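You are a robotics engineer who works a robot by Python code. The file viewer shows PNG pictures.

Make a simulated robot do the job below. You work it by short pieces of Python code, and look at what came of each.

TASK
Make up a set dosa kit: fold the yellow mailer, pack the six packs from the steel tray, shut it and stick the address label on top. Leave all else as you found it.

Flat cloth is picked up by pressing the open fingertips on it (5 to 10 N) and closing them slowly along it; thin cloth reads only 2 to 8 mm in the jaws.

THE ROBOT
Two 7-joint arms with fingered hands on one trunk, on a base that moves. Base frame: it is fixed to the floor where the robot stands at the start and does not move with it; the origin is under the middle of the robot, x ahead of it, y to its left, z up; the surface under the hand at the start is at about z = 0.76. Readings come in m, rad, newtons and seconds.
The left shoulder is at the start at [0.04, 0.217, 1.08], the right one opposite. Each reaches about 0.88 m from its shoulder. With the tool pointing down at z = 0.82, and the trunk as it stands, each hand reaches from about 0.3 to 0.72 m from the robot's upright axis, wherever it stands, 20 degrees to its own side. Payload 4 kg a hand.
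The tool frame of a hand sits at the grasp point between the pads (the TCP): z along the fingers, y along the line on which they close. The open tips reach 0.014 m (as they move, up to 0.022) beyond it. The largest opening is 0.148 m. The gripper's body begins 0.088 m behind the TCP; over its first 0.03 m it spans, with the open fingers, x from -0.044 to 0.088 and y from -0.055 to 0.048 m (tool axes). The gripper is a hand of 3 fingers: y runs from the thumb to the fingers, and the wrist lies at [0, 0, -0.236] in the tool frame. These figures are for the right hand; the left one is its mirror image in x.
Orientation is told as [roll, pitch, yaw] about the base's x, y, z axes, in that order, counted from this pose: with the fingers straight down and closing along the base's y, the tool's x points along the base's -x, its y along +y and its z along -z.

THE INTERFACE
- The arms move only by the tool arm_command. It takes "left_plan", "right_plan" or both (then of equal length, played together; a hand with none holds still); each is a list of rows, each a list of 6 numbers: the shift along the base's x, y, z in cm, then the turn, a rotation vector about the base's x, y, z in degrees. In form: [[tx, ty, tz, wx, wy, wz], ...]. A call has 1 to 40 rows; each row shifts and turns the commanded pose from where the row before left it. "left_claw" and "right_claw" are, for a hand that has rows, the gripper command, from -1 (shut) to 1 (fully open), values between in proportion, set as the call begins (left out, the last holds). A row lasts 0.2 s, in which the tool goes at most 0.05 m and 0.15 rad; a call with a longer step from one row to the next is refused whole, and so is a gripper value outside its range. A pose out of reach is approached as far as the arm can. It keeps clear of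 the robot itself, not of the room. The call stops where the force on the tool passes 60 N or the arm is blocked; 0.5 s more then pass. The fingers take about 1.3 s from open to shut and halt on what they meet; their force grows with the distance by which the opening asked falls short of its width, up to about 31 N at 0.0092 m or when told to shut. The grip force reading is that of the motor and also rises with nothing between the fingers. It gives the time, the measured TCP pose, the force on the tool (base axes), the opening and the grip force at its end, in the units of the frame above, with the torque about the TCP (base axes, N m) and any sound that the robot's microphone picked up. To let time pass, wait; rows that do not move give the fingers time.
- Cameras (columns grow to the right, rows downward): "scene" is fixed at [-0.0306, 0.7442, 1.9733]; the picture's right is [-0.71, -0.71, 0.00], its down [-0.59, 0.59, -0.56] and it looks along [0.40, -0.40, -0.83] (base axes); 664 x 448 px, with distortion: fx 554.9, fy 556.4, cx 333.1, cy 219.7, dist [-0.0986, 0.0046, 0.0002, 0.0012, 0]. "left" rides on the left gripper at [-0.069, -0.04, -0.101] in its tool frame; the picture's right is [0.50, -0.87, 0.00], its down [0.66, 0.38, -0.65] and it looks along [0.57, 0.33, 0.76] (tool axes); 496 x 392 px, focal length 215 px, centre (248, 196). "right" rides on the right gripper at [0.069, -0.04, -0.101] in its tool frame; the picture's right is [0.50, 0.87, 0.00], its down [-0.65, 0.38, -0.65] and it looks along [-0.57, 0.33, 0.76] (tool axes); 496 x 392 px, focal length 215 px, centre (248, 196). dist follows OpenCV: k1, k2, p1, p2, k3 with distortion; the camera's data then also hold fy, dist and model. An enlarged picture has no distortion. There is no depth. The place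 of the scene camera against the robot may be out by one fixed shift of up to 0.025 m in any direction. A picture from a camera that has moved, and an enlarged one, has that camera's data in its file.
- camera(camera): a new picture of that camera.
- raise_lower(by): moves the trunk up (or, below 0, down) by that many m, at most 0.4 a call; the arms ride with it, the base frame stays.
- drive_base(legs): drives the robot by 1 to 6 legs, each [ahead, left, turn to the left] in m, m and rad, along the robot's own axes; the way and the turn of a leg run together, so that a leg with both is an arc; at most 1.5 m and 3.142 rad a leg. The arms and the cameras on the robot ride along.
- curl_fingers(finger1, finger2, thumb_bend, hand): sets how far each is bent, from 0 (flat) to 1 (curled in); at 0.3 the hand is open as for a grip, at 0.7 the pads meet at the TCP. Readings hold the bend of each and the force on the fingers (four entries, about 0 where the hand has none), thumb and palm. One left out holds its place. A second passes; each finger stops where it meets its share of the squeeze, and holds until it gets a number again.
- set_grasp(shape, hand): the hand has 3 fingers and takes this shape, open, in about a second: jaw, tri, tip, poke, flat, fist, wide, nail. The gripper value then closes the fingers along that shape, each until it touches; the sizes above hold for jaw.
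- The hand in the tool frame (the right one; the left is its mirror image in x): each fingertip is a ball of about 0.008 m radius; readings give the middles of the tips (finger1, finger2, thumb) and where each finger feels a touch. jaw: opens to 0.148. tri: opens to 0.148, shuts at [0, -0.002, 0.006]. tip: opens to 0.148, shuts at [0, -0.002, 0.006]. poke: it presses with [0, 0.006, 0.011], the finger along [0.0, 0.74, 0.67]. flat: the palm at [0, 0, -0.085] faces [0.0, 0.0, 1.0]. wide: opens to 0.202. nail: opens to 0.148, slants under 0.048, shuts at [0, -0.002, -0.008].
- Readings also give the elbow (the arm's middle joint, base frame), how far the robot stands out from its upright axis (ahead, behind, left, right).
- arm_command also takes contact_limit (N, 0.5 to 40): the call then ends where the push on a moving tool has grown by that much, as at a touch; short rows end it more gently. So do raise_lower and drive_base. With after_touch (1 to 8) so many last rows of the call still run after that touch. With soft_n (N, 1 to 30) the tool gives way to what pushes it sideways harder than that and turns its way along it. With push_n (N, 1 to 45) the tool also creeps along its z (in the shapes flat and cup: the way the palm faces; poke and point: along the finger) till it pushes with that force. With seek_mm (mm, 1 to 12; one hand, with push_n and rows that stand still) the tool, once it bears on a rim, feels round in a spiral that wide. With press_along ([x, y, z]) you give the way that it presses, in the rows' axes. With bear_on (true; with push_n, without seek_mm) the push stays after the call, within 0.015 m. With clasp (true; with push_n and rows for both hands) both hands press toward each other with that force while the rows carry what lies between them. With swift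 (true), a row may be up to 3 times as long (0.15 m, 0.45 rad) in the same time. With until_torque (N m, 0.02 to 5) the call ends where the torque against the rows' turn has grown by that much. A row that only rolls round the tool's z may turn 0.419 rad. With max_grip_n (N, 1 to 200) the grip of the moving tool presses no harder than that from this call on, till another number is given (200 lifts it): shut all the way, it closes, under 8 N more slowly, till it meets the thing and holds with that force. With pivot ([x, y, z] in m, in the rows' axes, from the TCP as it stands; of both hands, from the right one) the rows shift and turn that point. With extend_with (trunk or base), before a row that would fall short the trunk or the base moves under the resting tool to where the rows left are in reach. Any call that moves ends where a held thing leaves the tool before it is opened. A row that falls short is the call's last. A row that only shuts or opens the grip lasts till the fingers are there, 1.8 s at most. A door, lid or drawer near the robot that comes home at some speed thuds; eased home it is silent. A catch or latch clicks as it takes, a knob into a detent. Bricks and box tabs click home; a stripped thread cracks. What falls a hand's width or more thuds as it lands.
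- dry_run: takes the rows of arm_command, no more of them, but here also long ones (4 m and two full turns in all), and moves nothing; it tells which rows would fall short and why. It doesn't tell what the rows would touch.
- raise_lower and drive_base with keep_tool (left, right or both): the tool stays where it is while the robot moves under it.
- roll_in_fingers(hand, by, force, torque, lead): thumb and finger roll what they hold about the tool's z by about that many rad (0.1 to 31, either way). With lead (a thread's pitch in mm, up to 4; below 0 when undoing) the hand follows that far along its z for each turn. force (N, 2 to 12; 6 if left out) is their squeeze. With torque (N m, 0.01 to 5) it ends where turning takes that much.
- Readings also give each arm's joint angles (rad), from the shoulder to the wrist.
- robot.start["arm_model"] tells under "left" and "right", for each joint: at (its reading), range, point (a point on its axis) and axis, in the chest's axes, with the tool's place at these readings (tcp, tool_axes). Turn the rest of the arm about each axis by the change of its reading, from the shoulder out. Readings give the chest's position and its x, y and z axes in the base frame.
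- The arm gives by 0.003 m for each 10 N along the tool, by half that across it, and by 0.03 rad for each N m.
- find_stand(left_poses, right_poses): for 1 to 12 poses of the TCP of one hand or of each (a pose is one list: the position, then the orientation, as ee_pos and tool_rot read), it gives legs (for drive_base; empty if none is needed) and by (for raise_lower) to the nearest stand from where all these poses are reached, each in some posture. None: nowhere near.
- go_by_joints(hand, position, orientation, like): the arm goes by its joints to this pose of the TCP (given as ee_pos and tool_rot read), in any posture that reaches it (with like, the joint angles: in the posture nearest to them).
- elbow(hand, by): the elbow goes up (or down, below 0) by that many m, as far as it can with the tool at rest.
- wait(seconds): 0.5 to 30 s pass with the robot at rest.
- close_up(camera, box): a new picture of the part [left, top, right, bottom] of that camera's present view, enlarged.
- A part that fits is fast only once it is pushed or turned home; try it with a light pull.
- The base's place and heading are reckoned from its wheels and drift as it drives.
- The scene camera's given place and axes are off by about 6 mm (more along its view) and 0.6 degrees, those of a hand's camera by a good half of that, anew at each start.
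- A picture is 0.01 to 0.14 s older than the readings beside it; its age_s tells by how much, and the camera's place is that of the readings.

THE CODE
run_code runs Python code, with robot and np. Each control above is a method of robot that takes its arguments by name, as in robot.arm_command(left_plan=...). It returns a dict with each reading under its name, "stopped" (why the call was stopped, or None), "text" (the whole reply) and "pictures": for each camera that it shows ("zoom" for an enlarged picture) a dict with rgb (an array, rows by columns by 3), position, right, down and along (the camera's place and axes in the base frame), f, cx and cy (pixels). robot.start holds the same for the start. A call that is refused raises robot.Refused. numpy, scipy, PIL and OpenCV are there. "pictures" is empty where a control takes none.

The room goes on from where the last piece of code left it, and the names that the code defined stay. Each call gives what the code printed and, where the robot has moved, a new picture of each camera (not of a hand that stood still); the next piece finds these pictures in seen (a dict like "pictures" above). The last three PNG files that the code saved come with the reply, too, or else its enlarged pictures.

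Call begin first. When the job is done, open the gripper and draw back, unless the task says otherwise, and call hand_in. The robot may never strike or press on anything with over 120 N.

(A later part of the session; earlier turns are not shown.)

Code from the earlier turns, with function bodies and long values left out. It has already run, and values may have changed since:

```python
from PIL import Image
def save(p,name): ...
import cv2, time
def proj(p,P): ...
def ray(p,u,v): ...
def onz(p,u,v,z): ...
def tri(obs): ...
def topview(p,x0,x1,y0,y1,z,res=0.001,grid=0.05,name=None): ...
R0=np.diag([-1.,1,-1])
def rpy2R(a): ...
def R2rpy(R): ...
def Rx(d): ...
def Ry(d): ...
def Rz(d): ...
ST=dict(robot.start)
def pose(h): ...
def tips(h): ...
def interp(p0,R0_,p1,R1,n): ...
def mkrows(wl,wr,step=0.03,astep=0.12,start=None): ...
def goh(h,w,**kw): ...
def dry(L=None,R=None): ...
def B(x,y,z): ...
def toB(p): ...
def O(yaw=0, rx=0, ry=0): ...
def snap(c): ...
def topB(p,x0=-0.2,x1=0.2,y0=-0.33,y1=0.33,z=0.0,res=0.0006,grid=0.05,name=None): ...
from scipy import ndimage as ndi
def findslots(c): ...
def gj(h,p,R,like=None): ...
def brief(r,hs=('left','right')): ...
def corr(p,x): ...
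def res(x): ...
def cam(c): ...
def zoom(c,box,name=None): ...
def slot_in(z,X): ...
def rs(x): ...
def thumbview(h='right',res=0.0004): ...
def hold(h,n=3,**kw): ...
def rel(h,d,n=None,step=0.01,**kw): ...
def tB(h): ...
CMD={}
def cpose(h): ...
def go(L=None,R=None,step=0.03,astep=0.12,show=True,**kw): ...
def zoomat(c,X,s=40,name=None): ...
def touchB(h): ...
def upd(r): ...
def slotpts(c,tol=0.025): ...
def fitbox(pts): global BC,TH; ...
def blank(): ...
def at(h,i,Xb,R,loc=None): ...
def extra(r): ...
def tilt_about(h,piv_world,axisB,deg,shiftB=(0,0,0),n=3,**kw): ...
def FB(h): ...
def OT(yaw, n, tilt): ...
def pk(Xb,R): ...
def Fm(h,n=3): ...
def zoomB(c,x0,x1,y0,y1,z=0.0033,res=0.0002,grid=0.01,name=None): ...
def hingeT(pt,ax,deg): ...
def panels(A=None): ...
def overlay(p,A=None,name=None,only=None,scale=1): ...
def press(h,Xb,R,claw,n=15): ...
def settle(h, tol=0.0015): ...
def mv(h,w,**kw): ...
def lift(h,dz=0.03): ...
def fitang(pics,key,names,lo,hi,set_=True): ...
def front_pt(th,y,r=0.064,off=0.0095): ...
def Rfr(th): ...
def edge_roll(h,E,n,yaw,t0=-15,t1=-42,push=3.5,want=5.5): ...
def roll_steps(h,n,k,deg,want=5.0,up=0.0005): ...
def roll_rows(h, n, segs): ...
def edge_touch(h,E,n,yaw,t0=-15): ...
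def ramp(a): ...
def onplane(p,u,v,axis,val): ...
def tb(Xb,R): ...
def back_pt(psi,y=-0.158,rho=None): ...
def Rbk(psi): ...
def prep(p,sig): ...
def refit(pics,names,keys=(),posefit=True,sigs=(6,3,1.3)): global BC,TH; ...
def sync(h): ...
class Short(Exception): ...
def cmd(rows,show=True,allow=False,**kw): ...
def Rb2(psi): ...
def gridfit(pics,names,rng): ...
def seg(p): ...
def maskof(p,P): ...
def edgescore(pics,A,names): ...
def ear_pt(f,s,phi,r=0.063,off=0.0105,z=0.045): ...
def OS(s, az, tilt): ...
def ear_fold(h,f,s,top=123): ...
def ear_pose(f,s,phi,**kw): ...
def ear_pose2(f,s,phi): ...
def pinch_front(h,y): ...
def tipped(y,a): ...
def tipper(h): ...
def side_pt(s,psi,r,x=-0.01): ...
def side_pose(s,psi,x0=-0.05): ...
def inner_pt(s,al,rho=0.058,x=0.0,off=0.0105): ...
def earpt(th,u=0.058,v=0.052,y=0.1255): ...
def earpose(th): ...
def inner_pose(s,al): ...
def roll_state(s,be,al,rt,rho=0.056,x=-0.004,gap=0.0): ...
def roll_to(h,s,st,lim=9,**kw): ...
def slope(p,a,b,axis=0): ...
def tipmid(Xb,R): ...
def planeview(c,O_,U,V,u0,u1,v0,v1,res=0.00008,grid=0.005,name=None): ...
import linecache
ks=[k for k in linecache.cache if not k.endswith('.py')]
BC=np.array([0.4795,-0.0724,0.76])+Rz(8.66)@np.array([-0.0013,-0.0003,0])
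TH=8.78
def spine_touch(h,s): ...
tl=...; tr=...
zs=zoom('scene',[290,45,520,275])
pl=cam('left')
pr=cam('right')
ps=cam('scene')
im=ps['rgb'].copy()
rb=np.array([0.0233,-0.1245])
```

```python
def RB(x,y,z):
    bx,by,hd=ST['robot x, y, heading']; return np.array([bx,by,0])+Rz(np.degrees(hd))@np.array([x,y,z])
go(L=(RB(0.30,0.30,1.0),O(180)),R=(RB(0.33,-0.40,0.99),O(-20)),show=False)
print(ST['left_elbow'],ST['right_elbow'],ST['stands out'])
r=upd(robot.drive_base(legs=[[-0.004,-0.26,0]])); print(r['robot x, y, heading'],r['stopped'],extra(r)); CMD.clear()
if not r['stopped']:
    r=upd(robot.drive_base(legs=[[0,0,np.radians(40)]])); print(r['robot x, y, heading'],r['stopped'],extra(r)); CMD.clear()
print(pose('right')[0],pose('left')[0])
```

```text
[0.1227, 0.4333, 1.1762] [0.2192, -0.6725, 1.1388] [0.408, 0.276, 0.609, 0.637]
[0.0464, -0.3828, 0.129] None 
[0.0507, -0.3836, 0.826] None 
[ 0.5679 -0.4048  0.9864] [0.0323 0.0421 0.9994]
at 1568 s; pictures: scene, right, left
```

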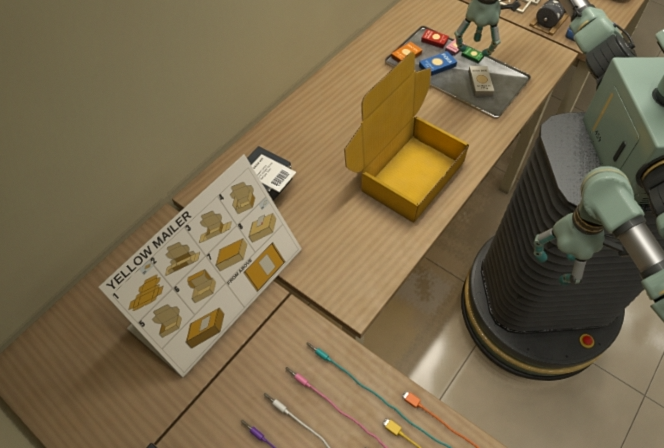

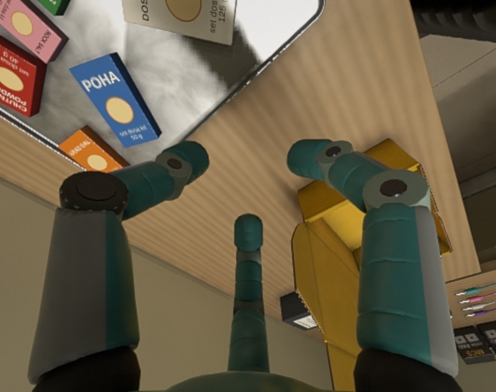

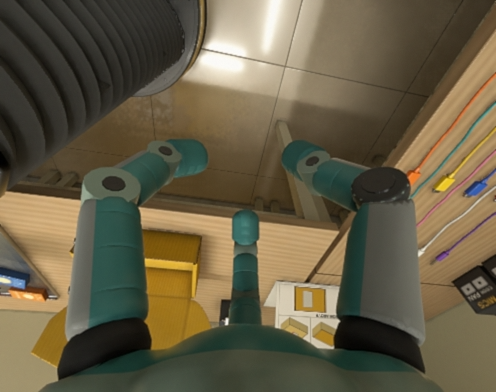

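```python
V=[]
mv('right',(np.array([0.68,-0.50,0.95]),O(-30,0,-12)),right_claw=1)
V.append(zoom('right',[60,0,436,297])); V.append(cam('right')); save(V[0],'a.png')
print(ST['right_joint angles'],ST['right_elbow'])
dry(R=[(np.array([0.80,-0.52,0.90]),O(-30,0,-18))])
```

```text
[2.159, 1.623, -1.77, 1.991, -2.477, 2.314, 2.285] [0.5133, -0.7412, 1.0826]
every row is in reach
right fingertips at the last pose, as now bent (base frame): [[0.753, -0.456, 0.882], [0.878, -0.512, 0.92], [0.771, -0.597, 0.883]]
at 1575 s; pictures: scene, right, a.png
```

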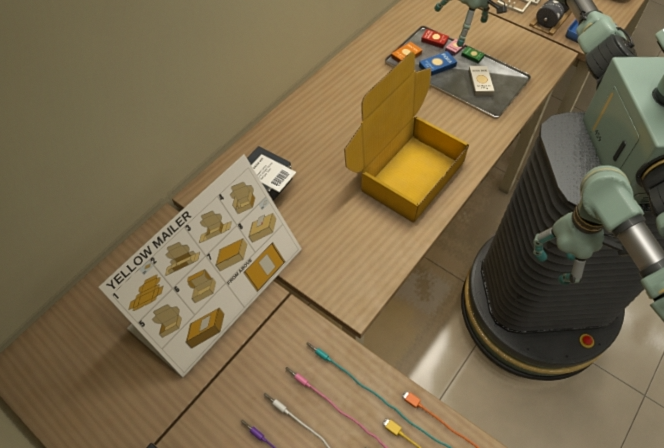

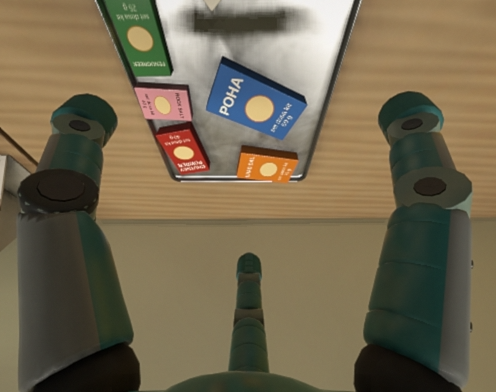

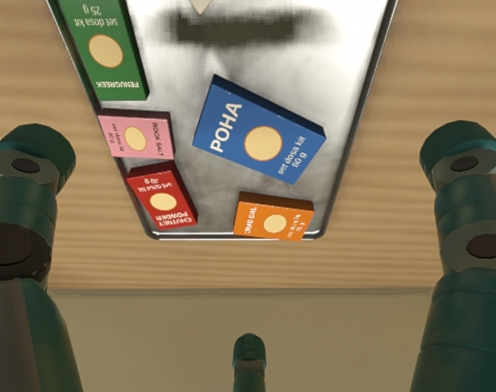

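```python
VV={'A':V}
mv('right',(np.array([0.79,-0.54,0.90]),O(-30,0,-8)))
VV['B']=[cam('right'),zoom('right',[90,0,406,250])]; save(VV['B'][1],'a.png')
mv('right',(np.array([0.60,-0.54,0.93]),O(-30,0,0)))
VV['C']=[cam('right'),zoom('right',[90,0,406,250])]; save(VV['C'][1],'b.png')
VV['S']=[zoom('scene',[375,15,545,130],'c.png')]
```

```text
at 1583 s; pictures: scene, right, a.png, b.png, c.png
```

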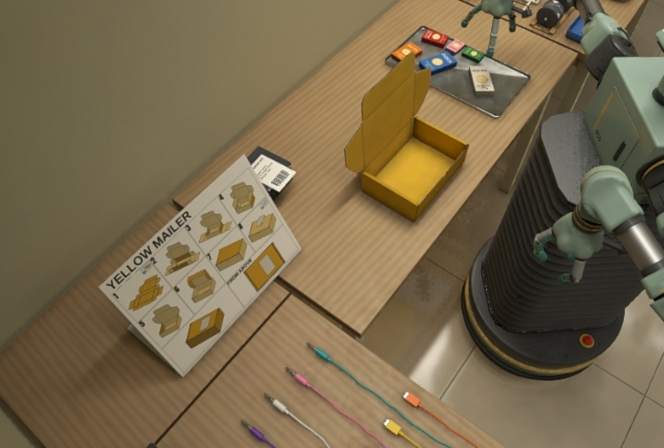

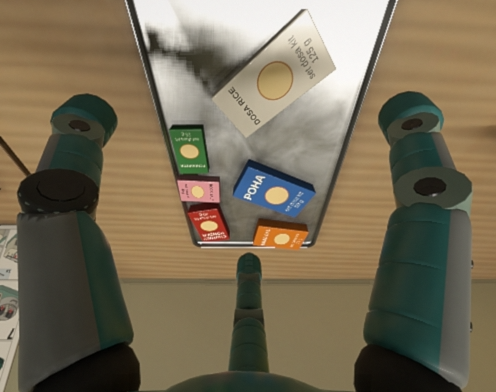

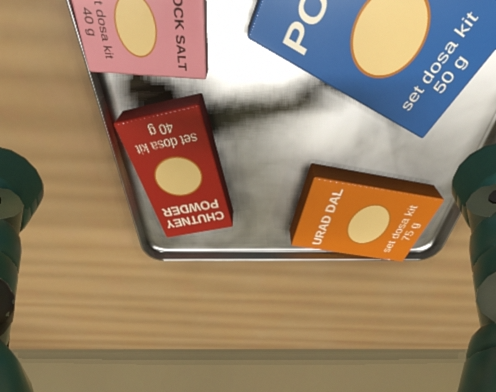

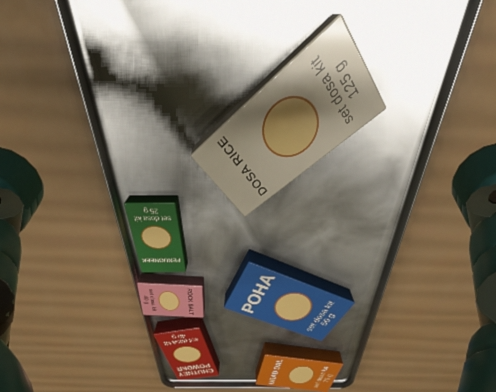

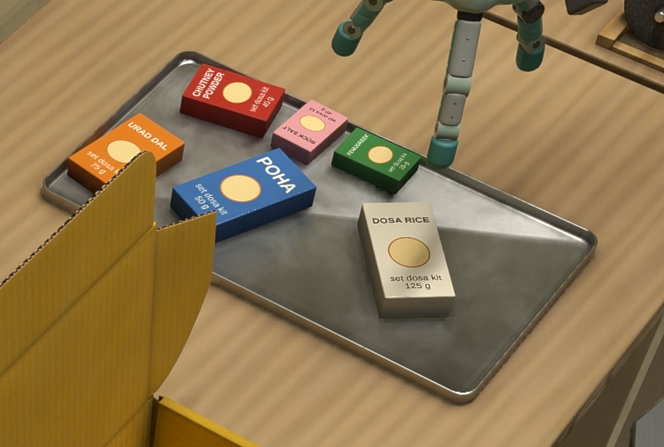

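```python
A_,B_,C_,S_=VV['A'][0],VV['B'][1],VV['C'][1],VV['S'][0]
seeds={'fenu':[(A_,106,50),(C_,156,237)],'salt':[(A_,135,138),(C_,168,301)],'chut':[(A_,163,202),(B_,178,176),(C_,187,355)],'poha':[(A_,263,143),(C_,294,306)],'urad':[(A_,275,223),(B_,369,224),(C_,301,375)]}
def disc(p,u,v):
    im=cv2.GaussianBlur(p['rgb'].astype(np.float32),(0,0),0.8); c=im[v,u]; m=np.linalg.norm(im-c,axis=2)<22
    lab,n=ndi.label(m); vv,uu=np.nonzero(lab==lab[v,u]); return uu,vv
PK_={}
for n,obs in seeds.items():
    ds=[(p,)+disc(p,u,v) for p,u,v in obs]; best=None
    for z in np.arange(0.77,0.81,0.0005):
        cs=[]
        for p,uu,vv in ds:
            o=np.array([onz(p,a,b,z) for a,b in zip(uu[::3],vv[::3])]); cs.append((o.max(0)+o.min(0))/2)
        e=np.std(cs,axis=0).sum()
        if best is None or e<best[0]: best=(e,np.mean(cs,0))
    PK_[n]=best[1]; print(n,np.round(best[1],4),round(best[0],4))
sc={'chut':(237,92),'salt':(312,123),'fenu':(380,155),'poha':(240,189)}
offs=[onz(S_,*uv,PK_[n][2])-PK_[n] for n,uv in sc.items()]; print(np.round(offs,4)); off=np.mean(offs,0)
S2=dict(S_); S2['position']=S_['position']-off
X,e=tri([(C_,290,125),(S2,409,252)]); print(X,e); PK_['rice']=X
ims=[]
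for n,p in (('rice',C_),('poha',A_),('fenu',A_),('salt',A_),('chut',B_),('urad',B_)):
    c=PK_[n]; ims.append(topview(p,c[0]-0.08,c[0]+0.08,c[1]-0.08,c[1]+0.08,c[2],res=0.0004,grid=0)[:399,:399])
Image.fromarray(np.vstack([np.hstack(ims[:3]),np.hstack(ims[3:])])).save('a.png')
```

```text
fenu [ 0.6722 -0.6105  0.7725] 0.0012
salt [ 0.7433 -0.6032  0.7705] 0.0009
chut [ 0.8088 -0.5829  0.7815] 0.0019
poha [ 0.7319 -0.4811  0.776 ] 0.0011
urad [ 0.8291 -0.4513  0.7825] 0.0026
[[ 0.0002  0.0049  0.    ]
 [-0.0007 -0.0003  0.    ]
 [ 0.0006  0.0017  0.    ]
 [-0.0021 -0.0041  0.    ]]
[ 0.5742 -0.5146  0.7842] [array([0.2, 2.9]), array([1.8, 1.3])]
at 1583 s; pictures: a.png
```

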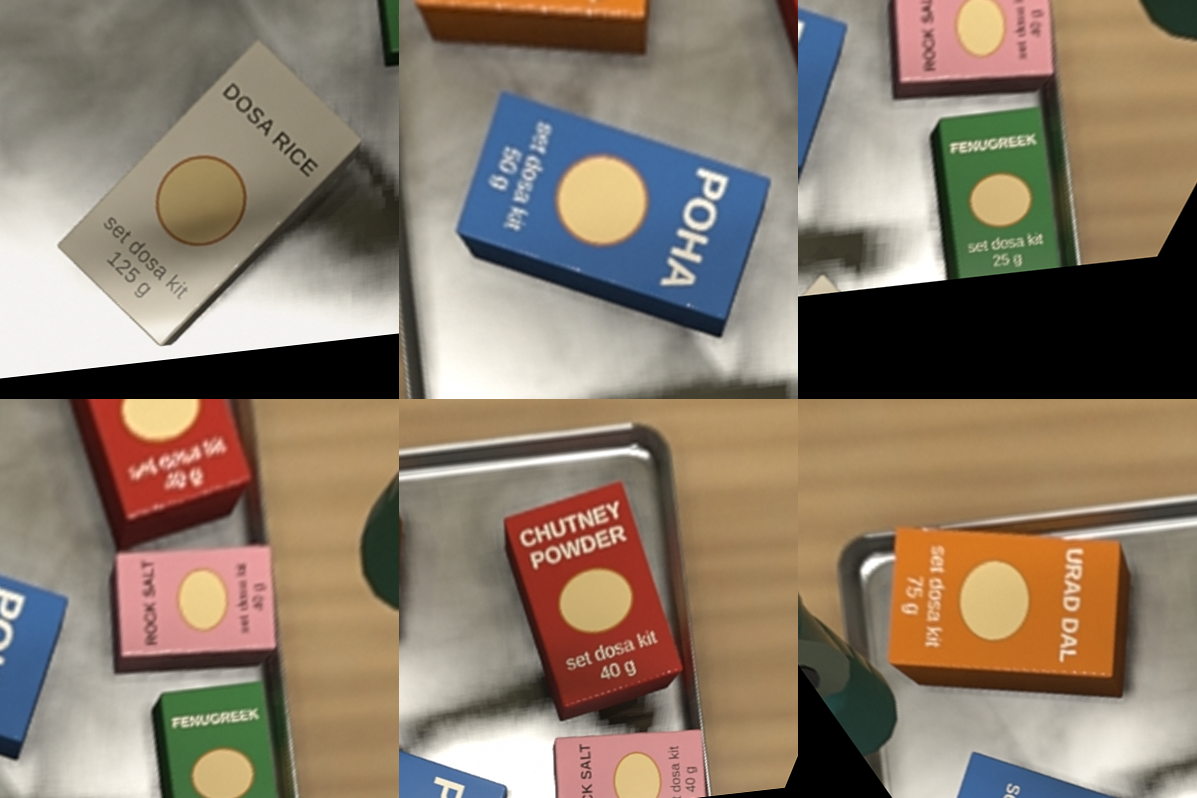

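```python
from scipy.optimize import minimize
ZT=0.7615
PACK={'rice':[0.577,-0.518,-44.4,0.1137,0.057,0.028],'poha':[0.730,-0.487,72.3,0.110,0.058,0.021],'fenu':[0.670,-0.608,6,0.068,0.039,0.017],'salt':[0.740,-0.600,91.5,0.060,0.040,0.016],'chut':[0.810,-0.581,17.7,0.077,0.048,0.024],'urad':[0.827,-0.456,87,0.089,0.053,0.024]}
def cub(q,z0=None):
    z0=ZT if z0 is None else z0
    x,y,a,L,W,H=q; c=np.array([[i*L/2,j*W/2,k*H] for k in(0,1) for i,j in((-1,-1),(1,-1),(1,1),(-1,1))])
    return c@Rz(a).T+[x,y,z0]
def vedges(C,cp):
    faces=[(4,5,6,7),(0,1,5,4),(1,2,6,5),(2,3,7,6),(3,0,4,7)]; E=set(); m=C.mean(0)
    for f in faces:
        fc=C[list(f)].mean(0)
        if (fc-m)@(cp-fc)>0:
            for a,b in zip(f,f[1:]+f[:1]): E.add((min(a,b),max(a,b)))
    return E
def gprep(p,sg):
    im=cv2.GaussianBlur(p['rgb'].astype(np.float32),(0,0),sg); p['G']=(cv2.Sobel(im,cv2.CV_32F,1,0)*sg,cv2.Sobel(im,cv2.CV_32F,0,1)*sg)
def cscore(q,pics,z0=None):
    C=cub(q,z0); tot=0
    for p in pics:
        gx,gy=p['G']; H,W=gx.shape[:2]
        for a,b in vedges(C,p['position']):
            uv=proj(p,np.linspace(C[a],C[b],22)[1:-1]); d=uv[-1]-uv[0]; l=np.linalg.norm(d); d/=l+1e-9
            ok=(uv[:,0]>1)&(uv[:,0]<W-2)&(uv[:,1]>1)&(uv[:,1]<H-2)
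            if not ok.any(): continue
            m=uv[ok].astype(np.float32)[None]
            v=-d[1]*cv2.remap(gx,m[...,0],m[...,1],cv2.INTER_LINEAR)+d[0]*cv2.remap(gy,m[...,0],m[...,1],cv2.INTER_LINEAR)
            tot+=np.sqrt(np.linalg.norm(v[0],axis=1)).sum()*(1 if b-a!=4 else 0.4)
    return tot
def cfit(q0,pics,z0=None,free=(0,1,2,3,4,5),sigs=(2.5,1.2)):
    q=np.array(q0,float); sc_=np.array([1e-3,1e-3,1,1e-3,1e-3,1e-3]); free=list(free)
    for sg in sigs:
        for p in pics: gprep(p,sg)
        def mk(x): r=q.copy(); r[free]+=x*sc_[free]; return r
        x=minimize(lambda x:-cscore(mk(x),pics,z0),np.zeros(len(free)),method='Nelder-Mead',options=dict(initial_simplex=np.vstack([np.zeros(len(free)),np.eye(len(free))*sg]),xatol=0.1,fatol=0.5,maxfev=500)).x
        q=mk(x)
    return q
def cdraw(p,qs,name=None,scale=2):
    im=cv2.resize(p['rgb'],None,fx=scale,fy=scale,interpolation=cv2.INTER_CUBIC)
    for q in qs:
        C=cub(q[:6],q[6] if len(q)>6 else None)
        for a,b in vedges(C,p['position']):
            uv=(proj(p,C[[a,b]])+0.5)*scale-0.5; cv2.polylines(im,[np.round(np.clip(uv,-5000,5000)*8).astype(np.int32)],False,(0,255,255),1,cv2.LINE_AA,3)
    if name: Image.fromarray(im).save(name)
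    return im
for n in PACK:
    PACK[n]=cfit(PACK[n],[A_,B_,C_]+([S2] if n=='rice' else [])); print(n,np.round(PACK[n],4))
cdraw(A_,PACK.values(),'a.png'); cdraw(B_,PACK.values(),'b.png'); cdraw(S2,PACK.values(),'c.png',scale=1.5);
```

```text
rice [  0.578   -0.517  -43.8329   0.1151   0.0598   0.0236]
poha [ 0.7245 -0.4863 71.9034  0.1114  0.0551  0.0221]
fenu [ 0.6725 -0.6091  6.4689  0.0653  0.0405  0.0156]
salt [ 0.7372 -0.5973 93.9155  0.0603  0.0386  0.0166]
chut [ 0.811  -0.5809 17.9915  0.0791  0.0492  0.02  ]
urad [ 0.8285 -0.4546 87.0105  0.0898  0.0541  0.0204]
at 1583 s; pictures: a.png, b.png, c.png
```

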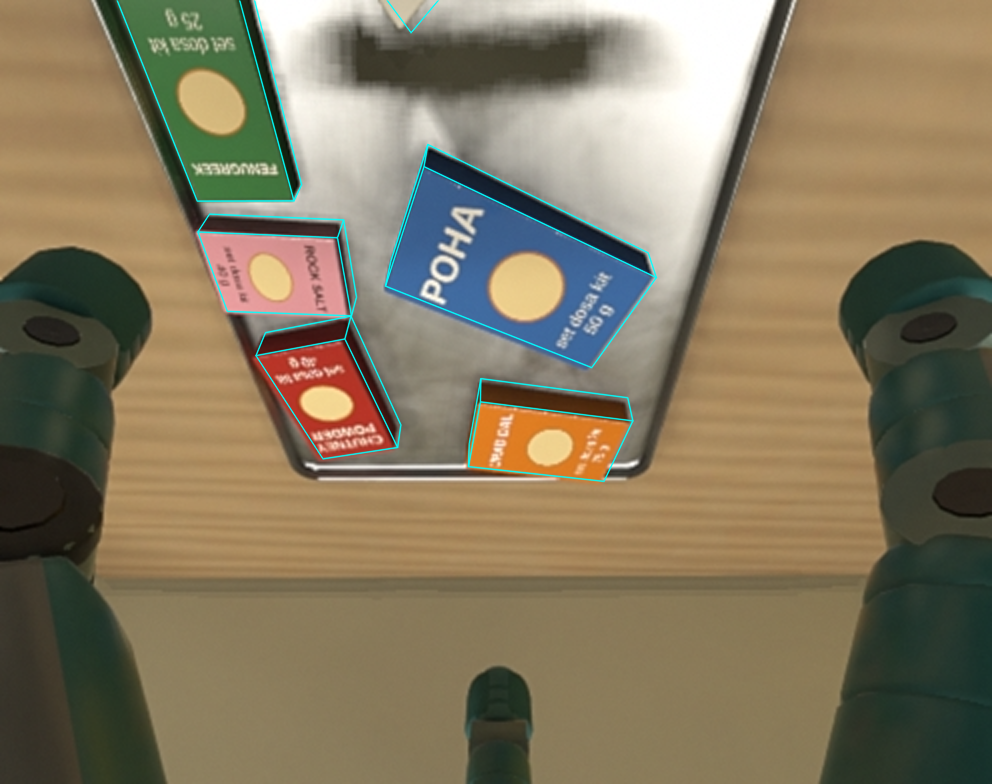

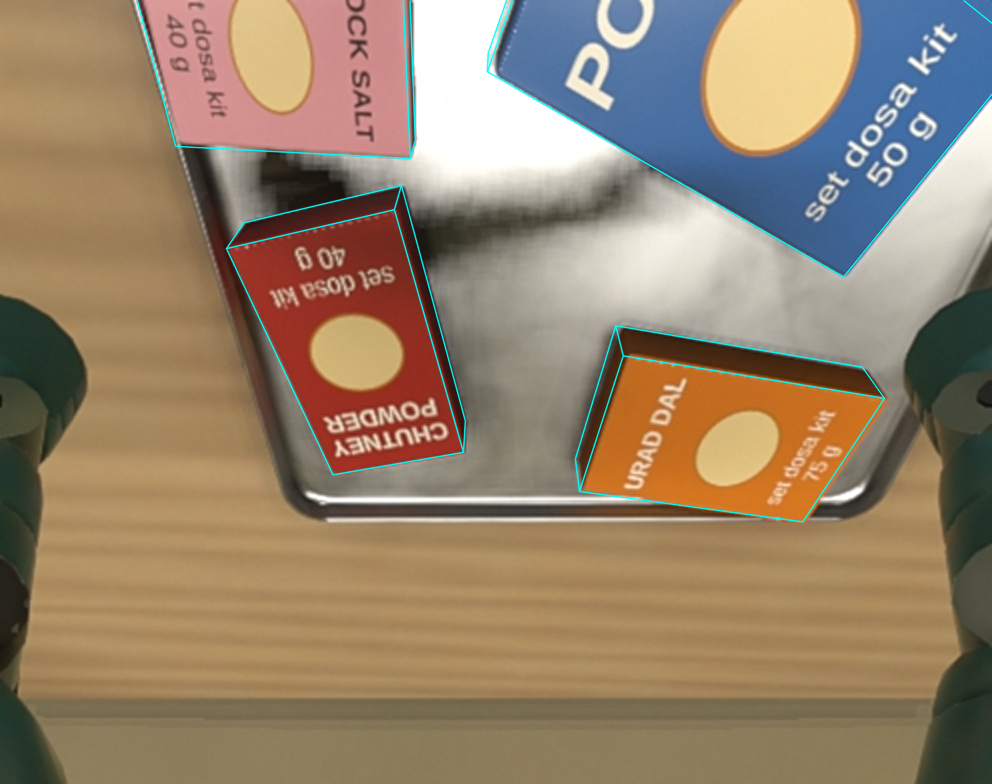

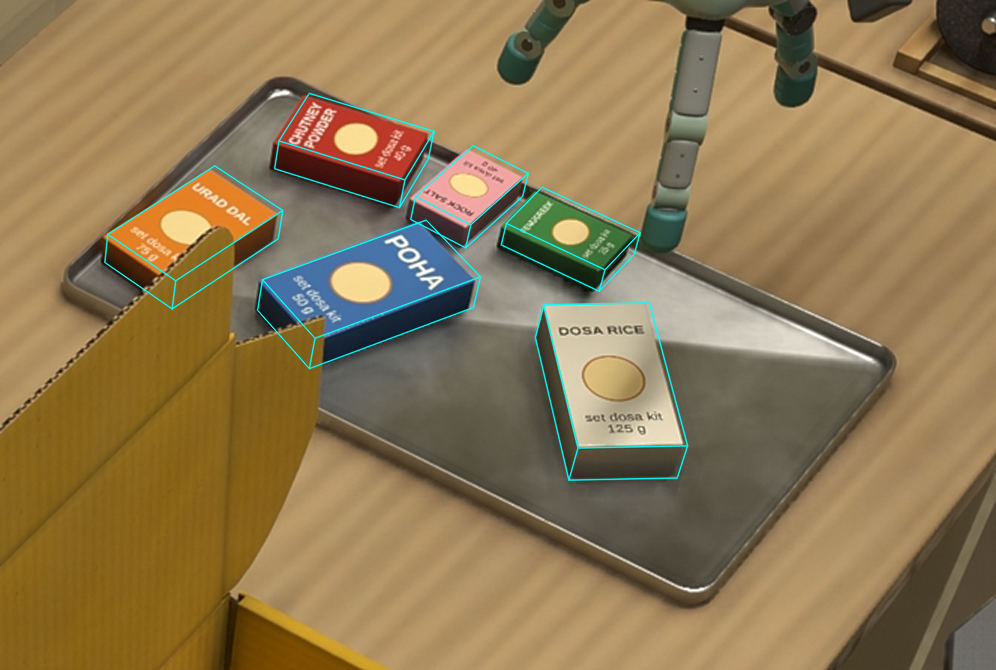

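```python
mv('right',[(B(-0.02,-0.28,0.17),O(0)),(B(-0.03,-0.05,0.15),O(0))],right_claw=0.3)
pr=cam('right'); pl=cam('left')
refit([pr],['front','back','lid','sideL','sideR','inL','inR','floor'],keys=(),sigs=(5,3,1.3)); overlay(pr,None,'a.png',scale=1.5)
print(BC,TH,ST['right_joint angles'])
mv('right',(B(-0.04,-0.28,0.15),O(0)))
print(ST['right_fingertips'],[ (k,ST[k]) for k in ST if 'bend' in k])
for b in [(0.45,0.45,0.45),(0.55,0.55,0.4),(0.6,0.6,0.35),(0.6,0.6,0.5),(0.6,0.6,0.6),(0.3,0.3,0.3)]:
    r=upd(robot.curl_fingers(finger1=b[0],finger2=b[1],thumb_bend=b[2],hand='right')); print(b,r['right_fingertips'],[(k,r[k]) for k in r if 'bend' in k and 'right' in k])
```

```text
refit shift mm [-0.7 -1.3] dth -0.15 {}
[ 0.4874 -0.0826  0.76  ] 6.942205620818834 [1.777, 0.588, -1.616, 1.88, -2.019, 1.929, 2.939]
[[0.0483, 0.028, 0.0061], [-0.0476, 0.0276, 0.0064], [0.0001, -0.0571, 0.0057]] [('left_bend', [0.56, 0.56, 0.56]), ('right_bend', [0.44, 0.44, 0.44])]
(0.45, 0.45, 0.45) [[0.0465, 0.0273, 0.0057], [-0.0479, 0.0279, 0.0051], [0.0004, -0.0547, 0.0063]] [('right_bend', [0.45, 0.45, 0.44])]
(0.55, 0.55, 0.4) [[0.0304, 0.0183, 0.0072], [-0.0309, 0.0181, 0.0059], [-0.0003, -0.0629, 0.0057]] [('right_bend', [0.55, 0.55, 0.42])]
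(0.6, 0.6, 0.35) [[0.0225, 0.0134, 0.0059], [-0.0229, 0.0134, 0.006], [-0.0001, -0.0752, 0.0056]] [('right_bend', [0.6, 0.6, 0.36])]
(0.6, 0.6, 0.5) [[0.0225, 0.0134, 0.0059], [-0.0229, 0.0134, 0.006], [0.0, -0.0454, 0.0062]] [('right_bend', [0.6, 0.6, 0.5])]
(0.6, 0.6, 0.6) [[0.0225, 0.0134, 0.0059], [-0.0229, 0.0134, 0.006], [-0.0004, -0.0261, 0.0062]] [('right_bend', [0.6, 0.6, 0.6])]
(0.3, 0.3, 0.3) [[0.0668, 0.0386, 0.0068], [-0.0678, 0.0385, 0.0072], [-0.0004, -0.0773, 0.0076]] [('right_bend', [0.33, 0.32, 0.32])]
at 1602 s; pictures: scene, right, a.png
```

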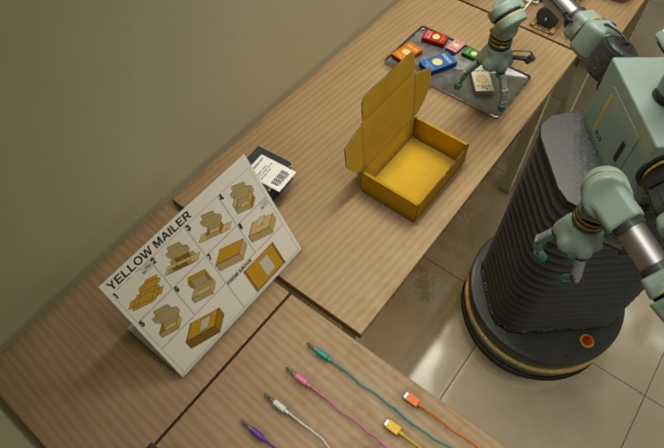

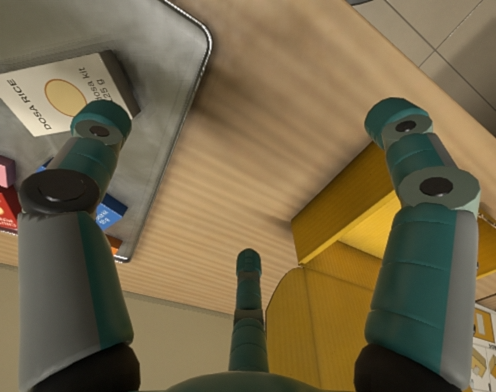

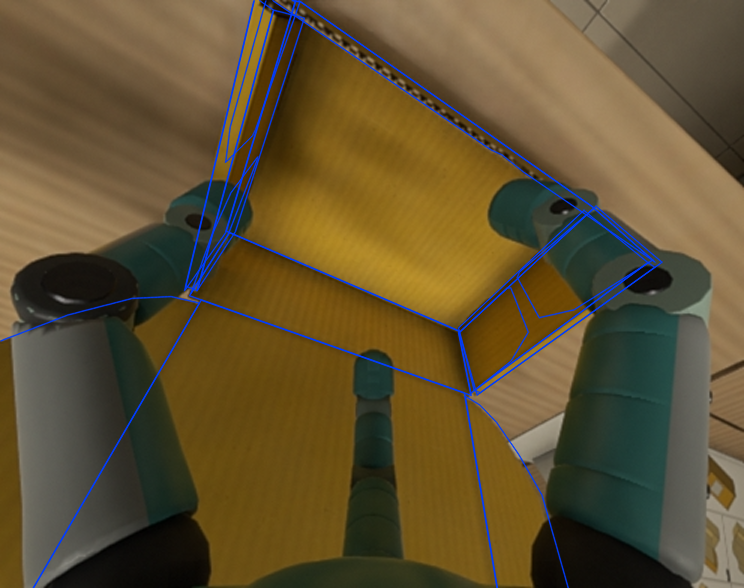

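```python
upd(robot.set_grasp(shape='jaw',hand='right')); sync('right')
RT=0.009
def clawr(r): return float(np.clip((2*r-0.016)/0.148*2-1,-1,1))
def grasp_pose(n,yawb,dz=0.0,tilt=(0,0)):
    x,y,a,L,W,H=PACK[n]; R=Rz(yawb)@R0; r=(W+2*RT)/1.5
    return np.array([x,y,ZT+max(0.0115,H/2)+0.006+dz])+R[:,1]*r/4,R,r
def clear_report(n,P):
    for m,q in PACK.items():
        if m in DONE: continue
        d=[]
        for t in P:
            u=(t-np.r_[q[:2],0])@Rz(q[2]); d.append(np.hypot(max(abs(u[0])-q[3]/2,0),max(abs(u[1])-q[4]/2,0)))
        if min(d)<0.03: print('  tips to',m,np.round(d,4))
DONE=[]
n='poha'; p,R,r=grasp_pose(n,PACK[n][2])
mv('right',[(np.array([0.66,-0.46,0.90]),Rz(40)@R0),(p+[0,0,0.045],R)],right_claw=clawr(r+0.011),max_grip_n=6)
clear_report(n,tips('right')); print(ST['right_joint angles'],ST['right_elbow'])
pr=cam('right'); q=cfit(PACK[n],[pr],free=(0,1,2),sigs=(4,2,1.2)); print(np.round(q-PACK[n],4)); cdraw(pr,[q],'a.png',scale=1.6);
```

```text
tips to poha [0.0128 0.012  0.0221]
  tips to urad [0.1313 0.0996 0.0274]
[1.719, 1.496, -1.787, 1.696, -2.138, 1.805, 0.778] [0.54, -0.705, 1.08]
[-0.0008  0.0021 -1.5715  0.      0.      0.    ]
at 1610 s; pictures: scene, right, a.png
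```

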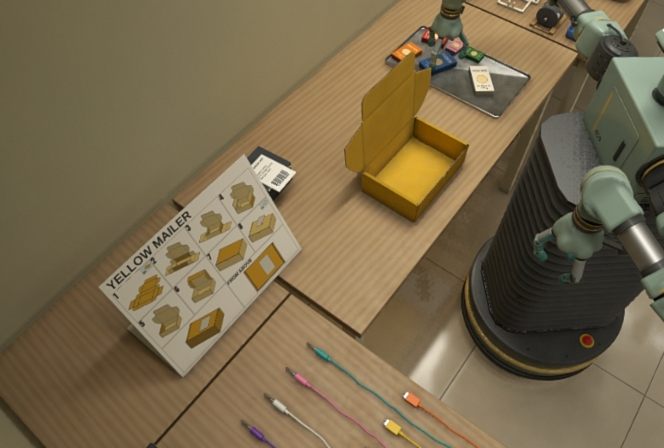

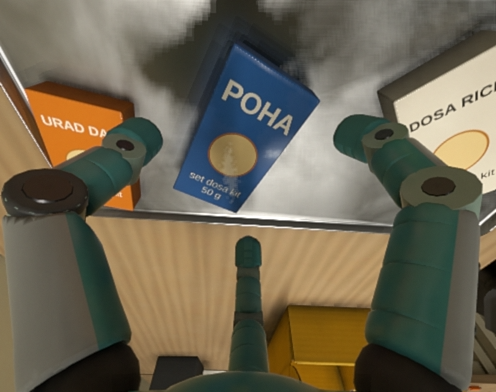

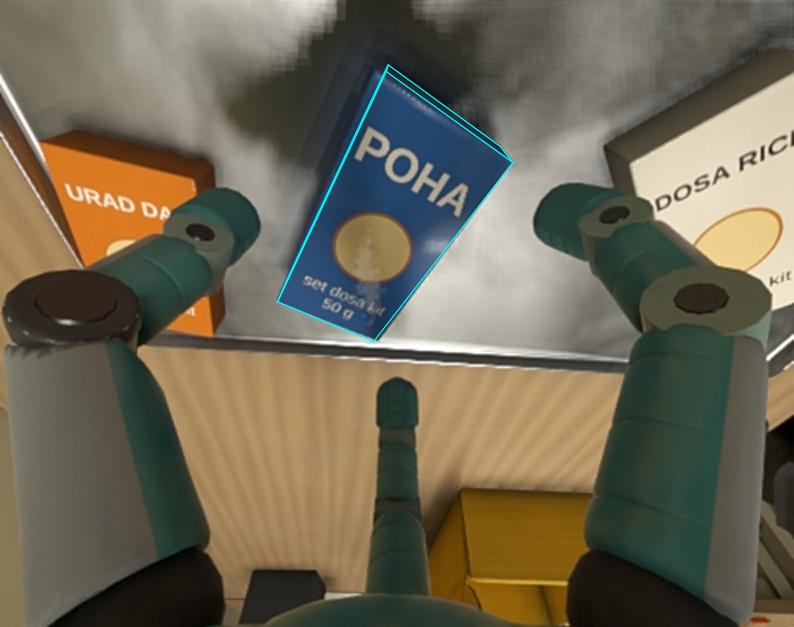

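```python
h='right'
PACK[n][:3]=(PACK[n][:3]+q[:3])/2; p,R,r=grasp_pose(n,PACK[n][2])
mv(h,(p+R[:,1]*0.004+[0,0,0.028],R))
r_=goh(h,(p+R[:,1]*0.004+[0,0,0.001],R),step=0.004,contact_limit=3,show=False); print(np.round(tips(h),4).tolist(),ST['right_contact_force'],r_['stopped'])
goh(h,(p+[0,0,0.001],R),step=0.002,show=False,right_claw=clawr(r+0.004))
hold(h,6,right_claw=-1,max_grip_n=6,show=False); print(ST['right_fingertips'],ST['right_finger forces'],ST['right_grip_width'],ST['right_contact_force'])
goh(h,(p+[0,0,0.05],R),step=0.01,show=False); print(ST['right_finger forces'],np.round(Fm(h),2))
```

```text
[[0.6628, -0.5202, 0.7749], [0.6966, -0.4217, 0.7747], [0.7647, -0.4993, 0.775]] [0.4, 0.0, 0.2] None
[[0.0332, 0.0213, 0.0053], [-0.0328, 0.0213, 0.0047], [-0.0009, -0.0494, 0.0061]] [3.0, 3.9, 0.0, 0.0, 6.8, 0.1] 0.0718 [0.7, 0.3, 0.8]
[3.6, 4.9, 0.1, 0.0, 8.3, 0.1] [ 1.09  0.67 -1.  ]
at 1621 s; pictures: scene, right
```

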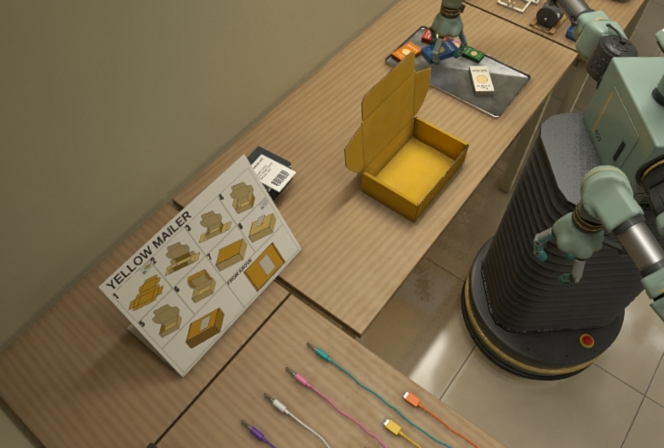

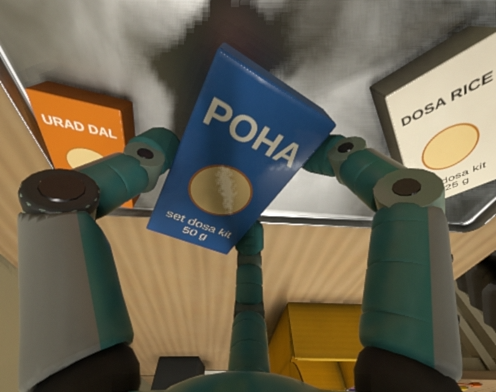

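```python
def heldfit(n,zb):
    # pack pose in the tool frame from the hand camera (hand vertical); zb: bottom below TCP
    p,R=pose('right'); t=np.array(ST['right_fingertips']); yc=(t[:2,1].mean()+t[2,1])/2
    c=p+R[:,1]*yc; a=np.degrees(np.arctan2(-R[1,0],-R[0,0])); pr=cam('right')
    q=cfit([c[0],c[1],a,*PACK[n][3:]],[pr],z0=p[2]-zb,free=(0,1,2),sigs=(4,2,1.2)); u=(np.r_[q[:2],p[2]]-p)@R
    print('held',n,np.round(u[:2],4),round(q[2]-a,1)); cdraw(pr,[np.r_[q,p[2]-zb]],'h.png',scale=1.3); return u[:2],q[2]-a
def carry(n,xb,yb,ztop,u,da,zb,yaw=0):
    R=O(yaw-da); tgt=B(xb,yb,ztop+zb)-R@np.r_[u,0]
    p0,R_=cpose('right'); zc=0.76+0.125
    goh('right',[(np.r_[p0[:2],zc],R_),(B(-0.005,-0.27,0.125),R),(np.r_[(tgt-Rz(TH)@np.array([0.012,0,0]))[:2],zc],R)],step=0.025,show=False)
    mv('right',(np.r_[tgt[:2],max(tgt[2]+0.03,0.76+0.075)],R),step=0.015); return tgt,R
u,da=heldfit(n,0.0185)
tgt,R=carry(n,0.008,0.050,0.0027,u,da,0.0185)
print(tB(h).tolist(),ST['right_finger forces'],np.round(FB(h),1))
goh(h,(tgt+[0,0,0.008],R),step=0.008,show=False); print(np.round(FB(h),1))
rel(h,[0,0,-0.013],step=0.001,contact_limit=2,show=False); print(toB(pose(h)[0]),np.round(Fm(h),1))
zoom('scene',[345,95,485,230],'a.png');
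```

```text
held poha [-0.0021 -0.0137] 0.1
[[-0.0277, 0.084, 0.0693], [0.0378, 0.0826, 0.0696], [0.0065, 0.0141, 0.0687]] [3.5, 4.6, 0.1, 0.0, 8.3, 0.0] [-0.6 -0.4 -1.3]
[ 0.6 -0.3 -0.7]
[0.004  0.0637 0.0183] [ 0.9 -1.   0.5]
at 1636 s; pictures: scene, right, h.png, a.png
```

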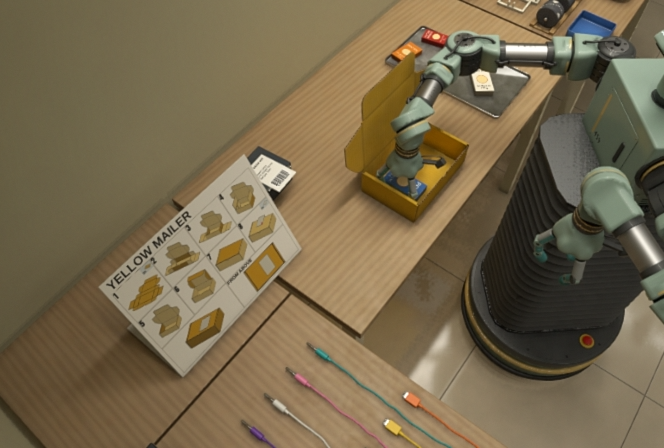

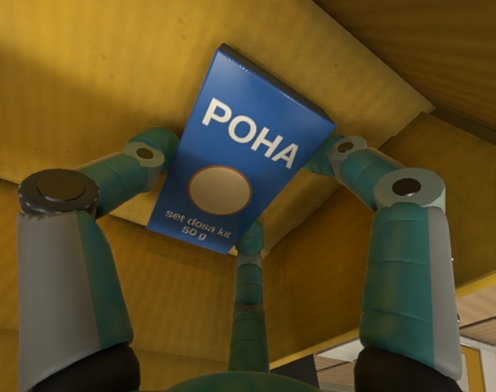

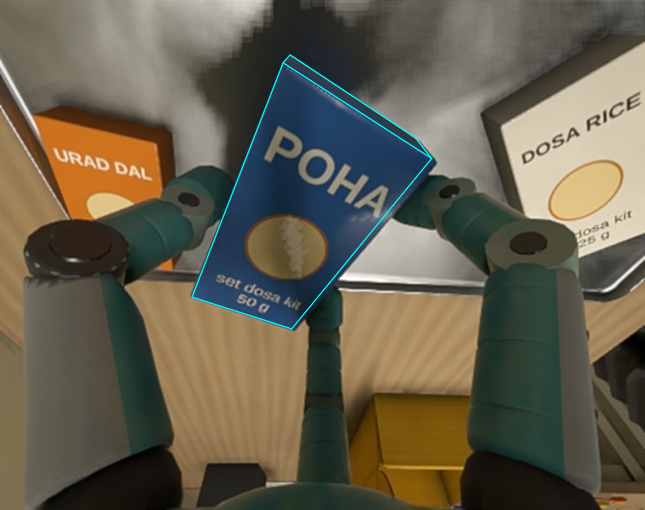

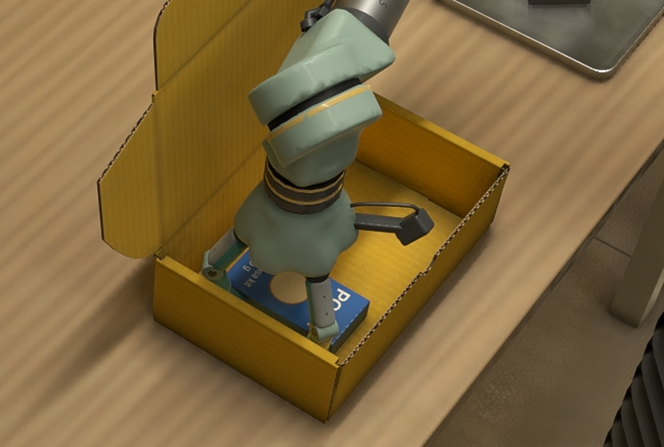

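```python
INB={}
def release(n,r,z0):
    hold('right',5,right_claw=clawr(r+0.008),show=False,allow=True); print(ST['right_fingertips'],ST['right_finger forces'])
    sync('right'); p,R=cpose('right'); goh('right',(np.r_[p[:2],0.76+0.125],R),step=0.012,show=False)
def checkplaced(n,xb,yb,z0,name='a.png'):
    pr=cam('right'); c=B(xb,yb,0); q=cfit([c[0],c[1],TH,*PACK[n][3:]],[pr],z0=0.76+z0,free=(0,1,2),sigs=(4,2,1.2))
    INB[n]=np.r_[q,0.76+z0]; print(n,'in box at',np.round(toB([q[0],q[1],0.76])[:2],4),round(q[2]-TH,1)); cdraw(pr,INB.values(),name,scale=1.3); DONE.append(n)
release(n,r,0.0027); checkplaced(n,0.006,0.05,0.0027)
n='rice'; p,R,r=grasp_pose(n,PACK[n][2])
goh(h,[(B(-0.02,-0.05,0.13),O(0)),(B(-0.02,-0.27,0.13),O(0))],show=False)
dry(R=[(p+[0,0,0.05],R),(p,R)])
```

```text
[[0.0486, 0.0282, 0.0062], [-0.0481, 0.0281, 0.0063], [0.0003, -0.0575, 0.0065]] [0.0, 0.0, 0.1, 0.1, 0.1, 0.0]
poha in box at [0.006  0.0484] -0.2
every row is in reach
right fingertips at the last pose, as now bent (base frame): [[0.574, -0.452, 0.772], [0.644, -0.519, 0.772], [0.551, -0.547, 0.772]]
at 1645 s; pictures: scene, right, a.png
```

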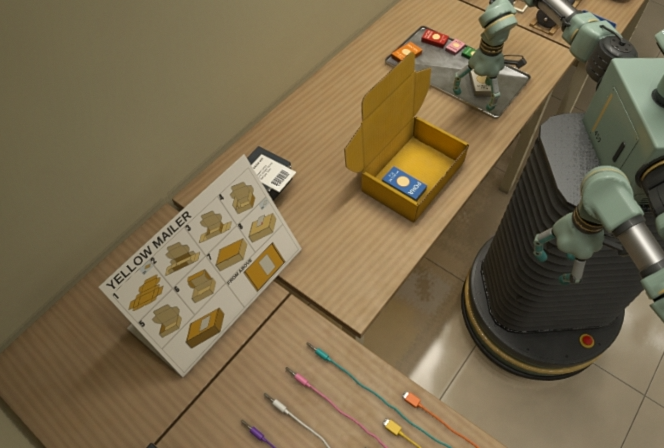

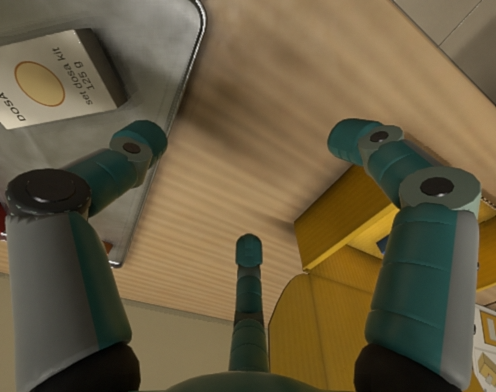

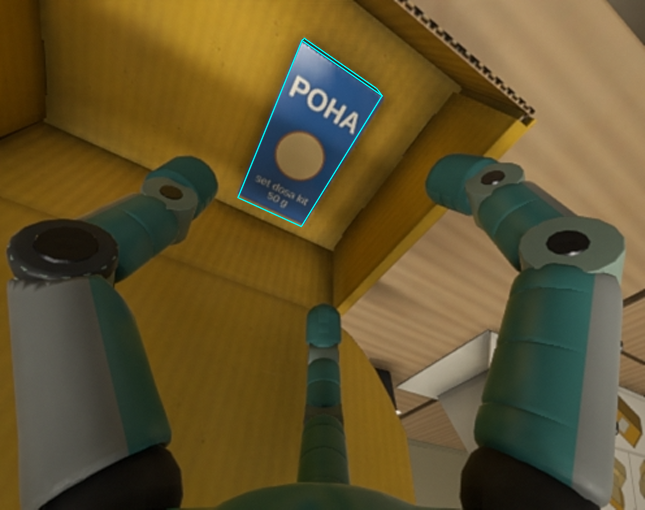

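```python
def pick_jaw(n,yawb,g=6,opn=0.011):
    h='right'; p,R,r=grasp_pose(n,yawb)
    mv(h,[(np.r_[p[:2],0.87],R),(p+[0,0,0.045],R)],right_claw=clawr(r+opn),max_grip_n=g)
    pr=cam('right'); q=cfit(PACK[n],[pr],free=(0,1,2),sigs=(4,2,1.2)); print('seen shift',np.round(q-PACK[n],4)[:3]); cdraw(pr,[q],'a.png',scale=1.3)
    assert np.abs(q-PACK[n])[:2].max()<0.007
    yawb+= (q[2]-PACK[n][2])*0.6; PACK[n][:3]+=(q-PACK[n])[:3]*0.6; p,R,r=grasp_pose(n,yawb)
    mv(h,(p+R[:,1]*0.004+[0,0,0.028],R)); clear_report(n,tips(h))
    r_=goh(h,(p+R[:,1]*0.004+[0,0,0.001],R),step=0.004,contact_limit=3,show=False); print(np.round(tips(h),4).tolist(),ST['right_contact_force'],r_['stopped'])
    assert pose(h)[0][2]<p[2]+0.004
    goh(h,(p+[0,0,0.001],R),step=0.002,show=False,right_claw=clawr(r+0.004))
    hold(h,6,right_claw=-1,max_grip_n=g,show=False); print(ST['right_fingertips'],ST['right_finger forces'],ST['right_grip_width'],ST['right_contact_force'])
    zb=pose(h)[0][2]-ZT
    goh(h,(p+[0,0,0.05],R),step=0.01,show=False); print(ST['right_finger forces'],np.round(Fm(h),2)); return r,zb
r,zb=pick_jaw('rice',PACK['rice'][2],g=7)
u,da=heldfit('rice',zb)
```

```text
seen shift [ 0.0005 -0.0017 -0.5279]
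  tips to rice [0.019  0.0173 0.0161]
[[0.5748, -0.4459, 0.7746], [0.6504, -0.5214, 0.7745], [0.5469, -0.551, 0.7736]] [-0.7, 0.6, -0.5] None
[[0.026, 0.0161, 0.0053], [-0.0272, 0.0166, 0.0055], [0.0003, -0.0532, 0.0058]] [5.7, 3.5, 0.0, 0.1, 9.1, 0.0] 0.0699 [0.0, -0.2, -0.2]
[5.5, 4.0, 0.0, 0.1, 9.6, 0.0] [ 0.62  0.13 -0.6 ]
held rice [-0.001  -0.0167] -0.7
at 1659 s; pictures: scene, right, a.png, h.png
```

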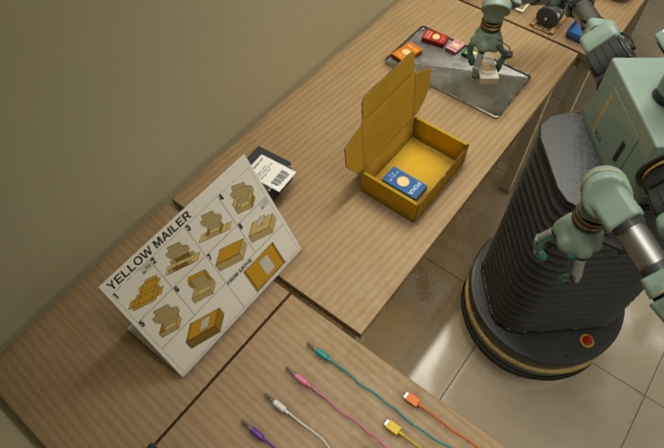

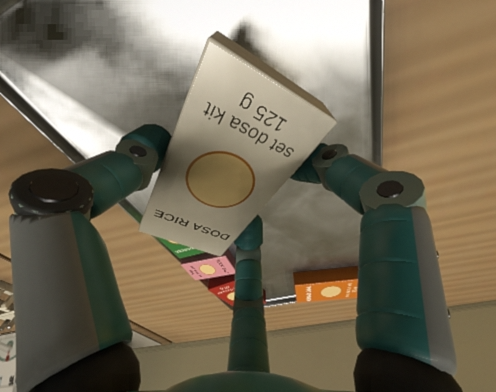

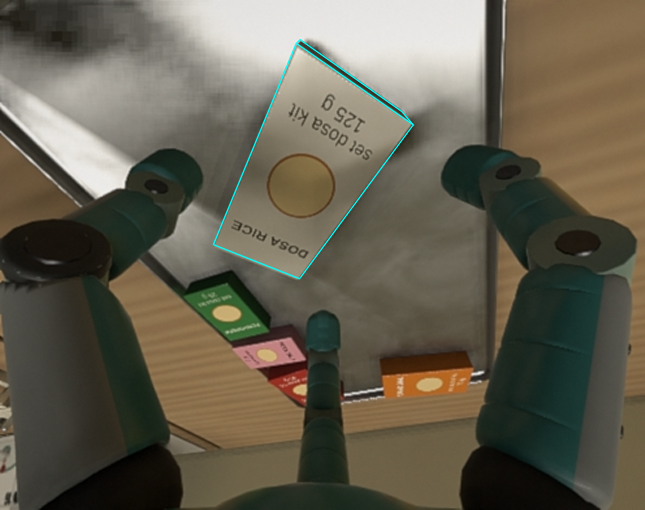

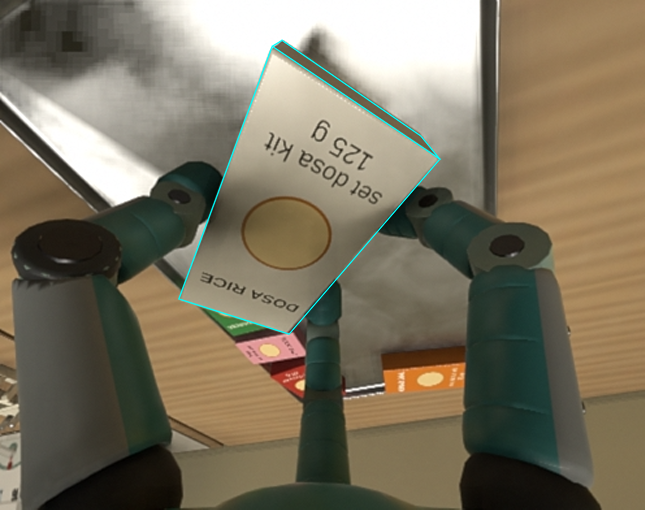

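```python
def put(n,xb,yb,z0,u,da,zb,r,yaw=0,rel_fn=None):
    h='right'; tgt,R=carry(n,xb,yb,z0,u,da,zb,yaw)
    print(ST['right_finger forces'],np.round(FB(h),1))
    r_=goh(h,(tgt+[0,0,0.008],R),step=0.006,contact_limit=4,show=False); print(np.round(FB(h),1),r_['stopped'])
    assert pose(h)[0][2]<tgt[2]+0.012
    rel(h,[0,0,-0.012],step=0.001,contact_limit=2,show=False); print(np.round(toB(pose(h)[0])-toB(tgt),4),np.round(Fm(h),1))
    (rel_fn or release)(n,r,z0); checkplaced(n,xb,yb,z0)
put('rice',0.008,-0.041,0.0027,u,da,zb,r)
zoom('scene',[345,95,485,230],'b.png');
```

```text
[5.0, 4.5, 0.0, 0.0, 9.7, 0.0] [ 0.8  0.1 -1.7]
[ 0.3 -0.5 -1.3] None
[ 0.0022 -0.0014 -0.0024] [-1.   0.4 -0.1]
[[0.0521, 0.0303, 0.006], [-0.0506, 0.0301, 0.0063], [-0.0007, -0.0602, 0.0059]] [0.0, 0.1, 0.0, 0.1, 0.1, 0.0]
rice in box at [ 0.0114 -0.043 ] 0.7
at 1678 s; pictures: scene, right, a.png, b.png
```

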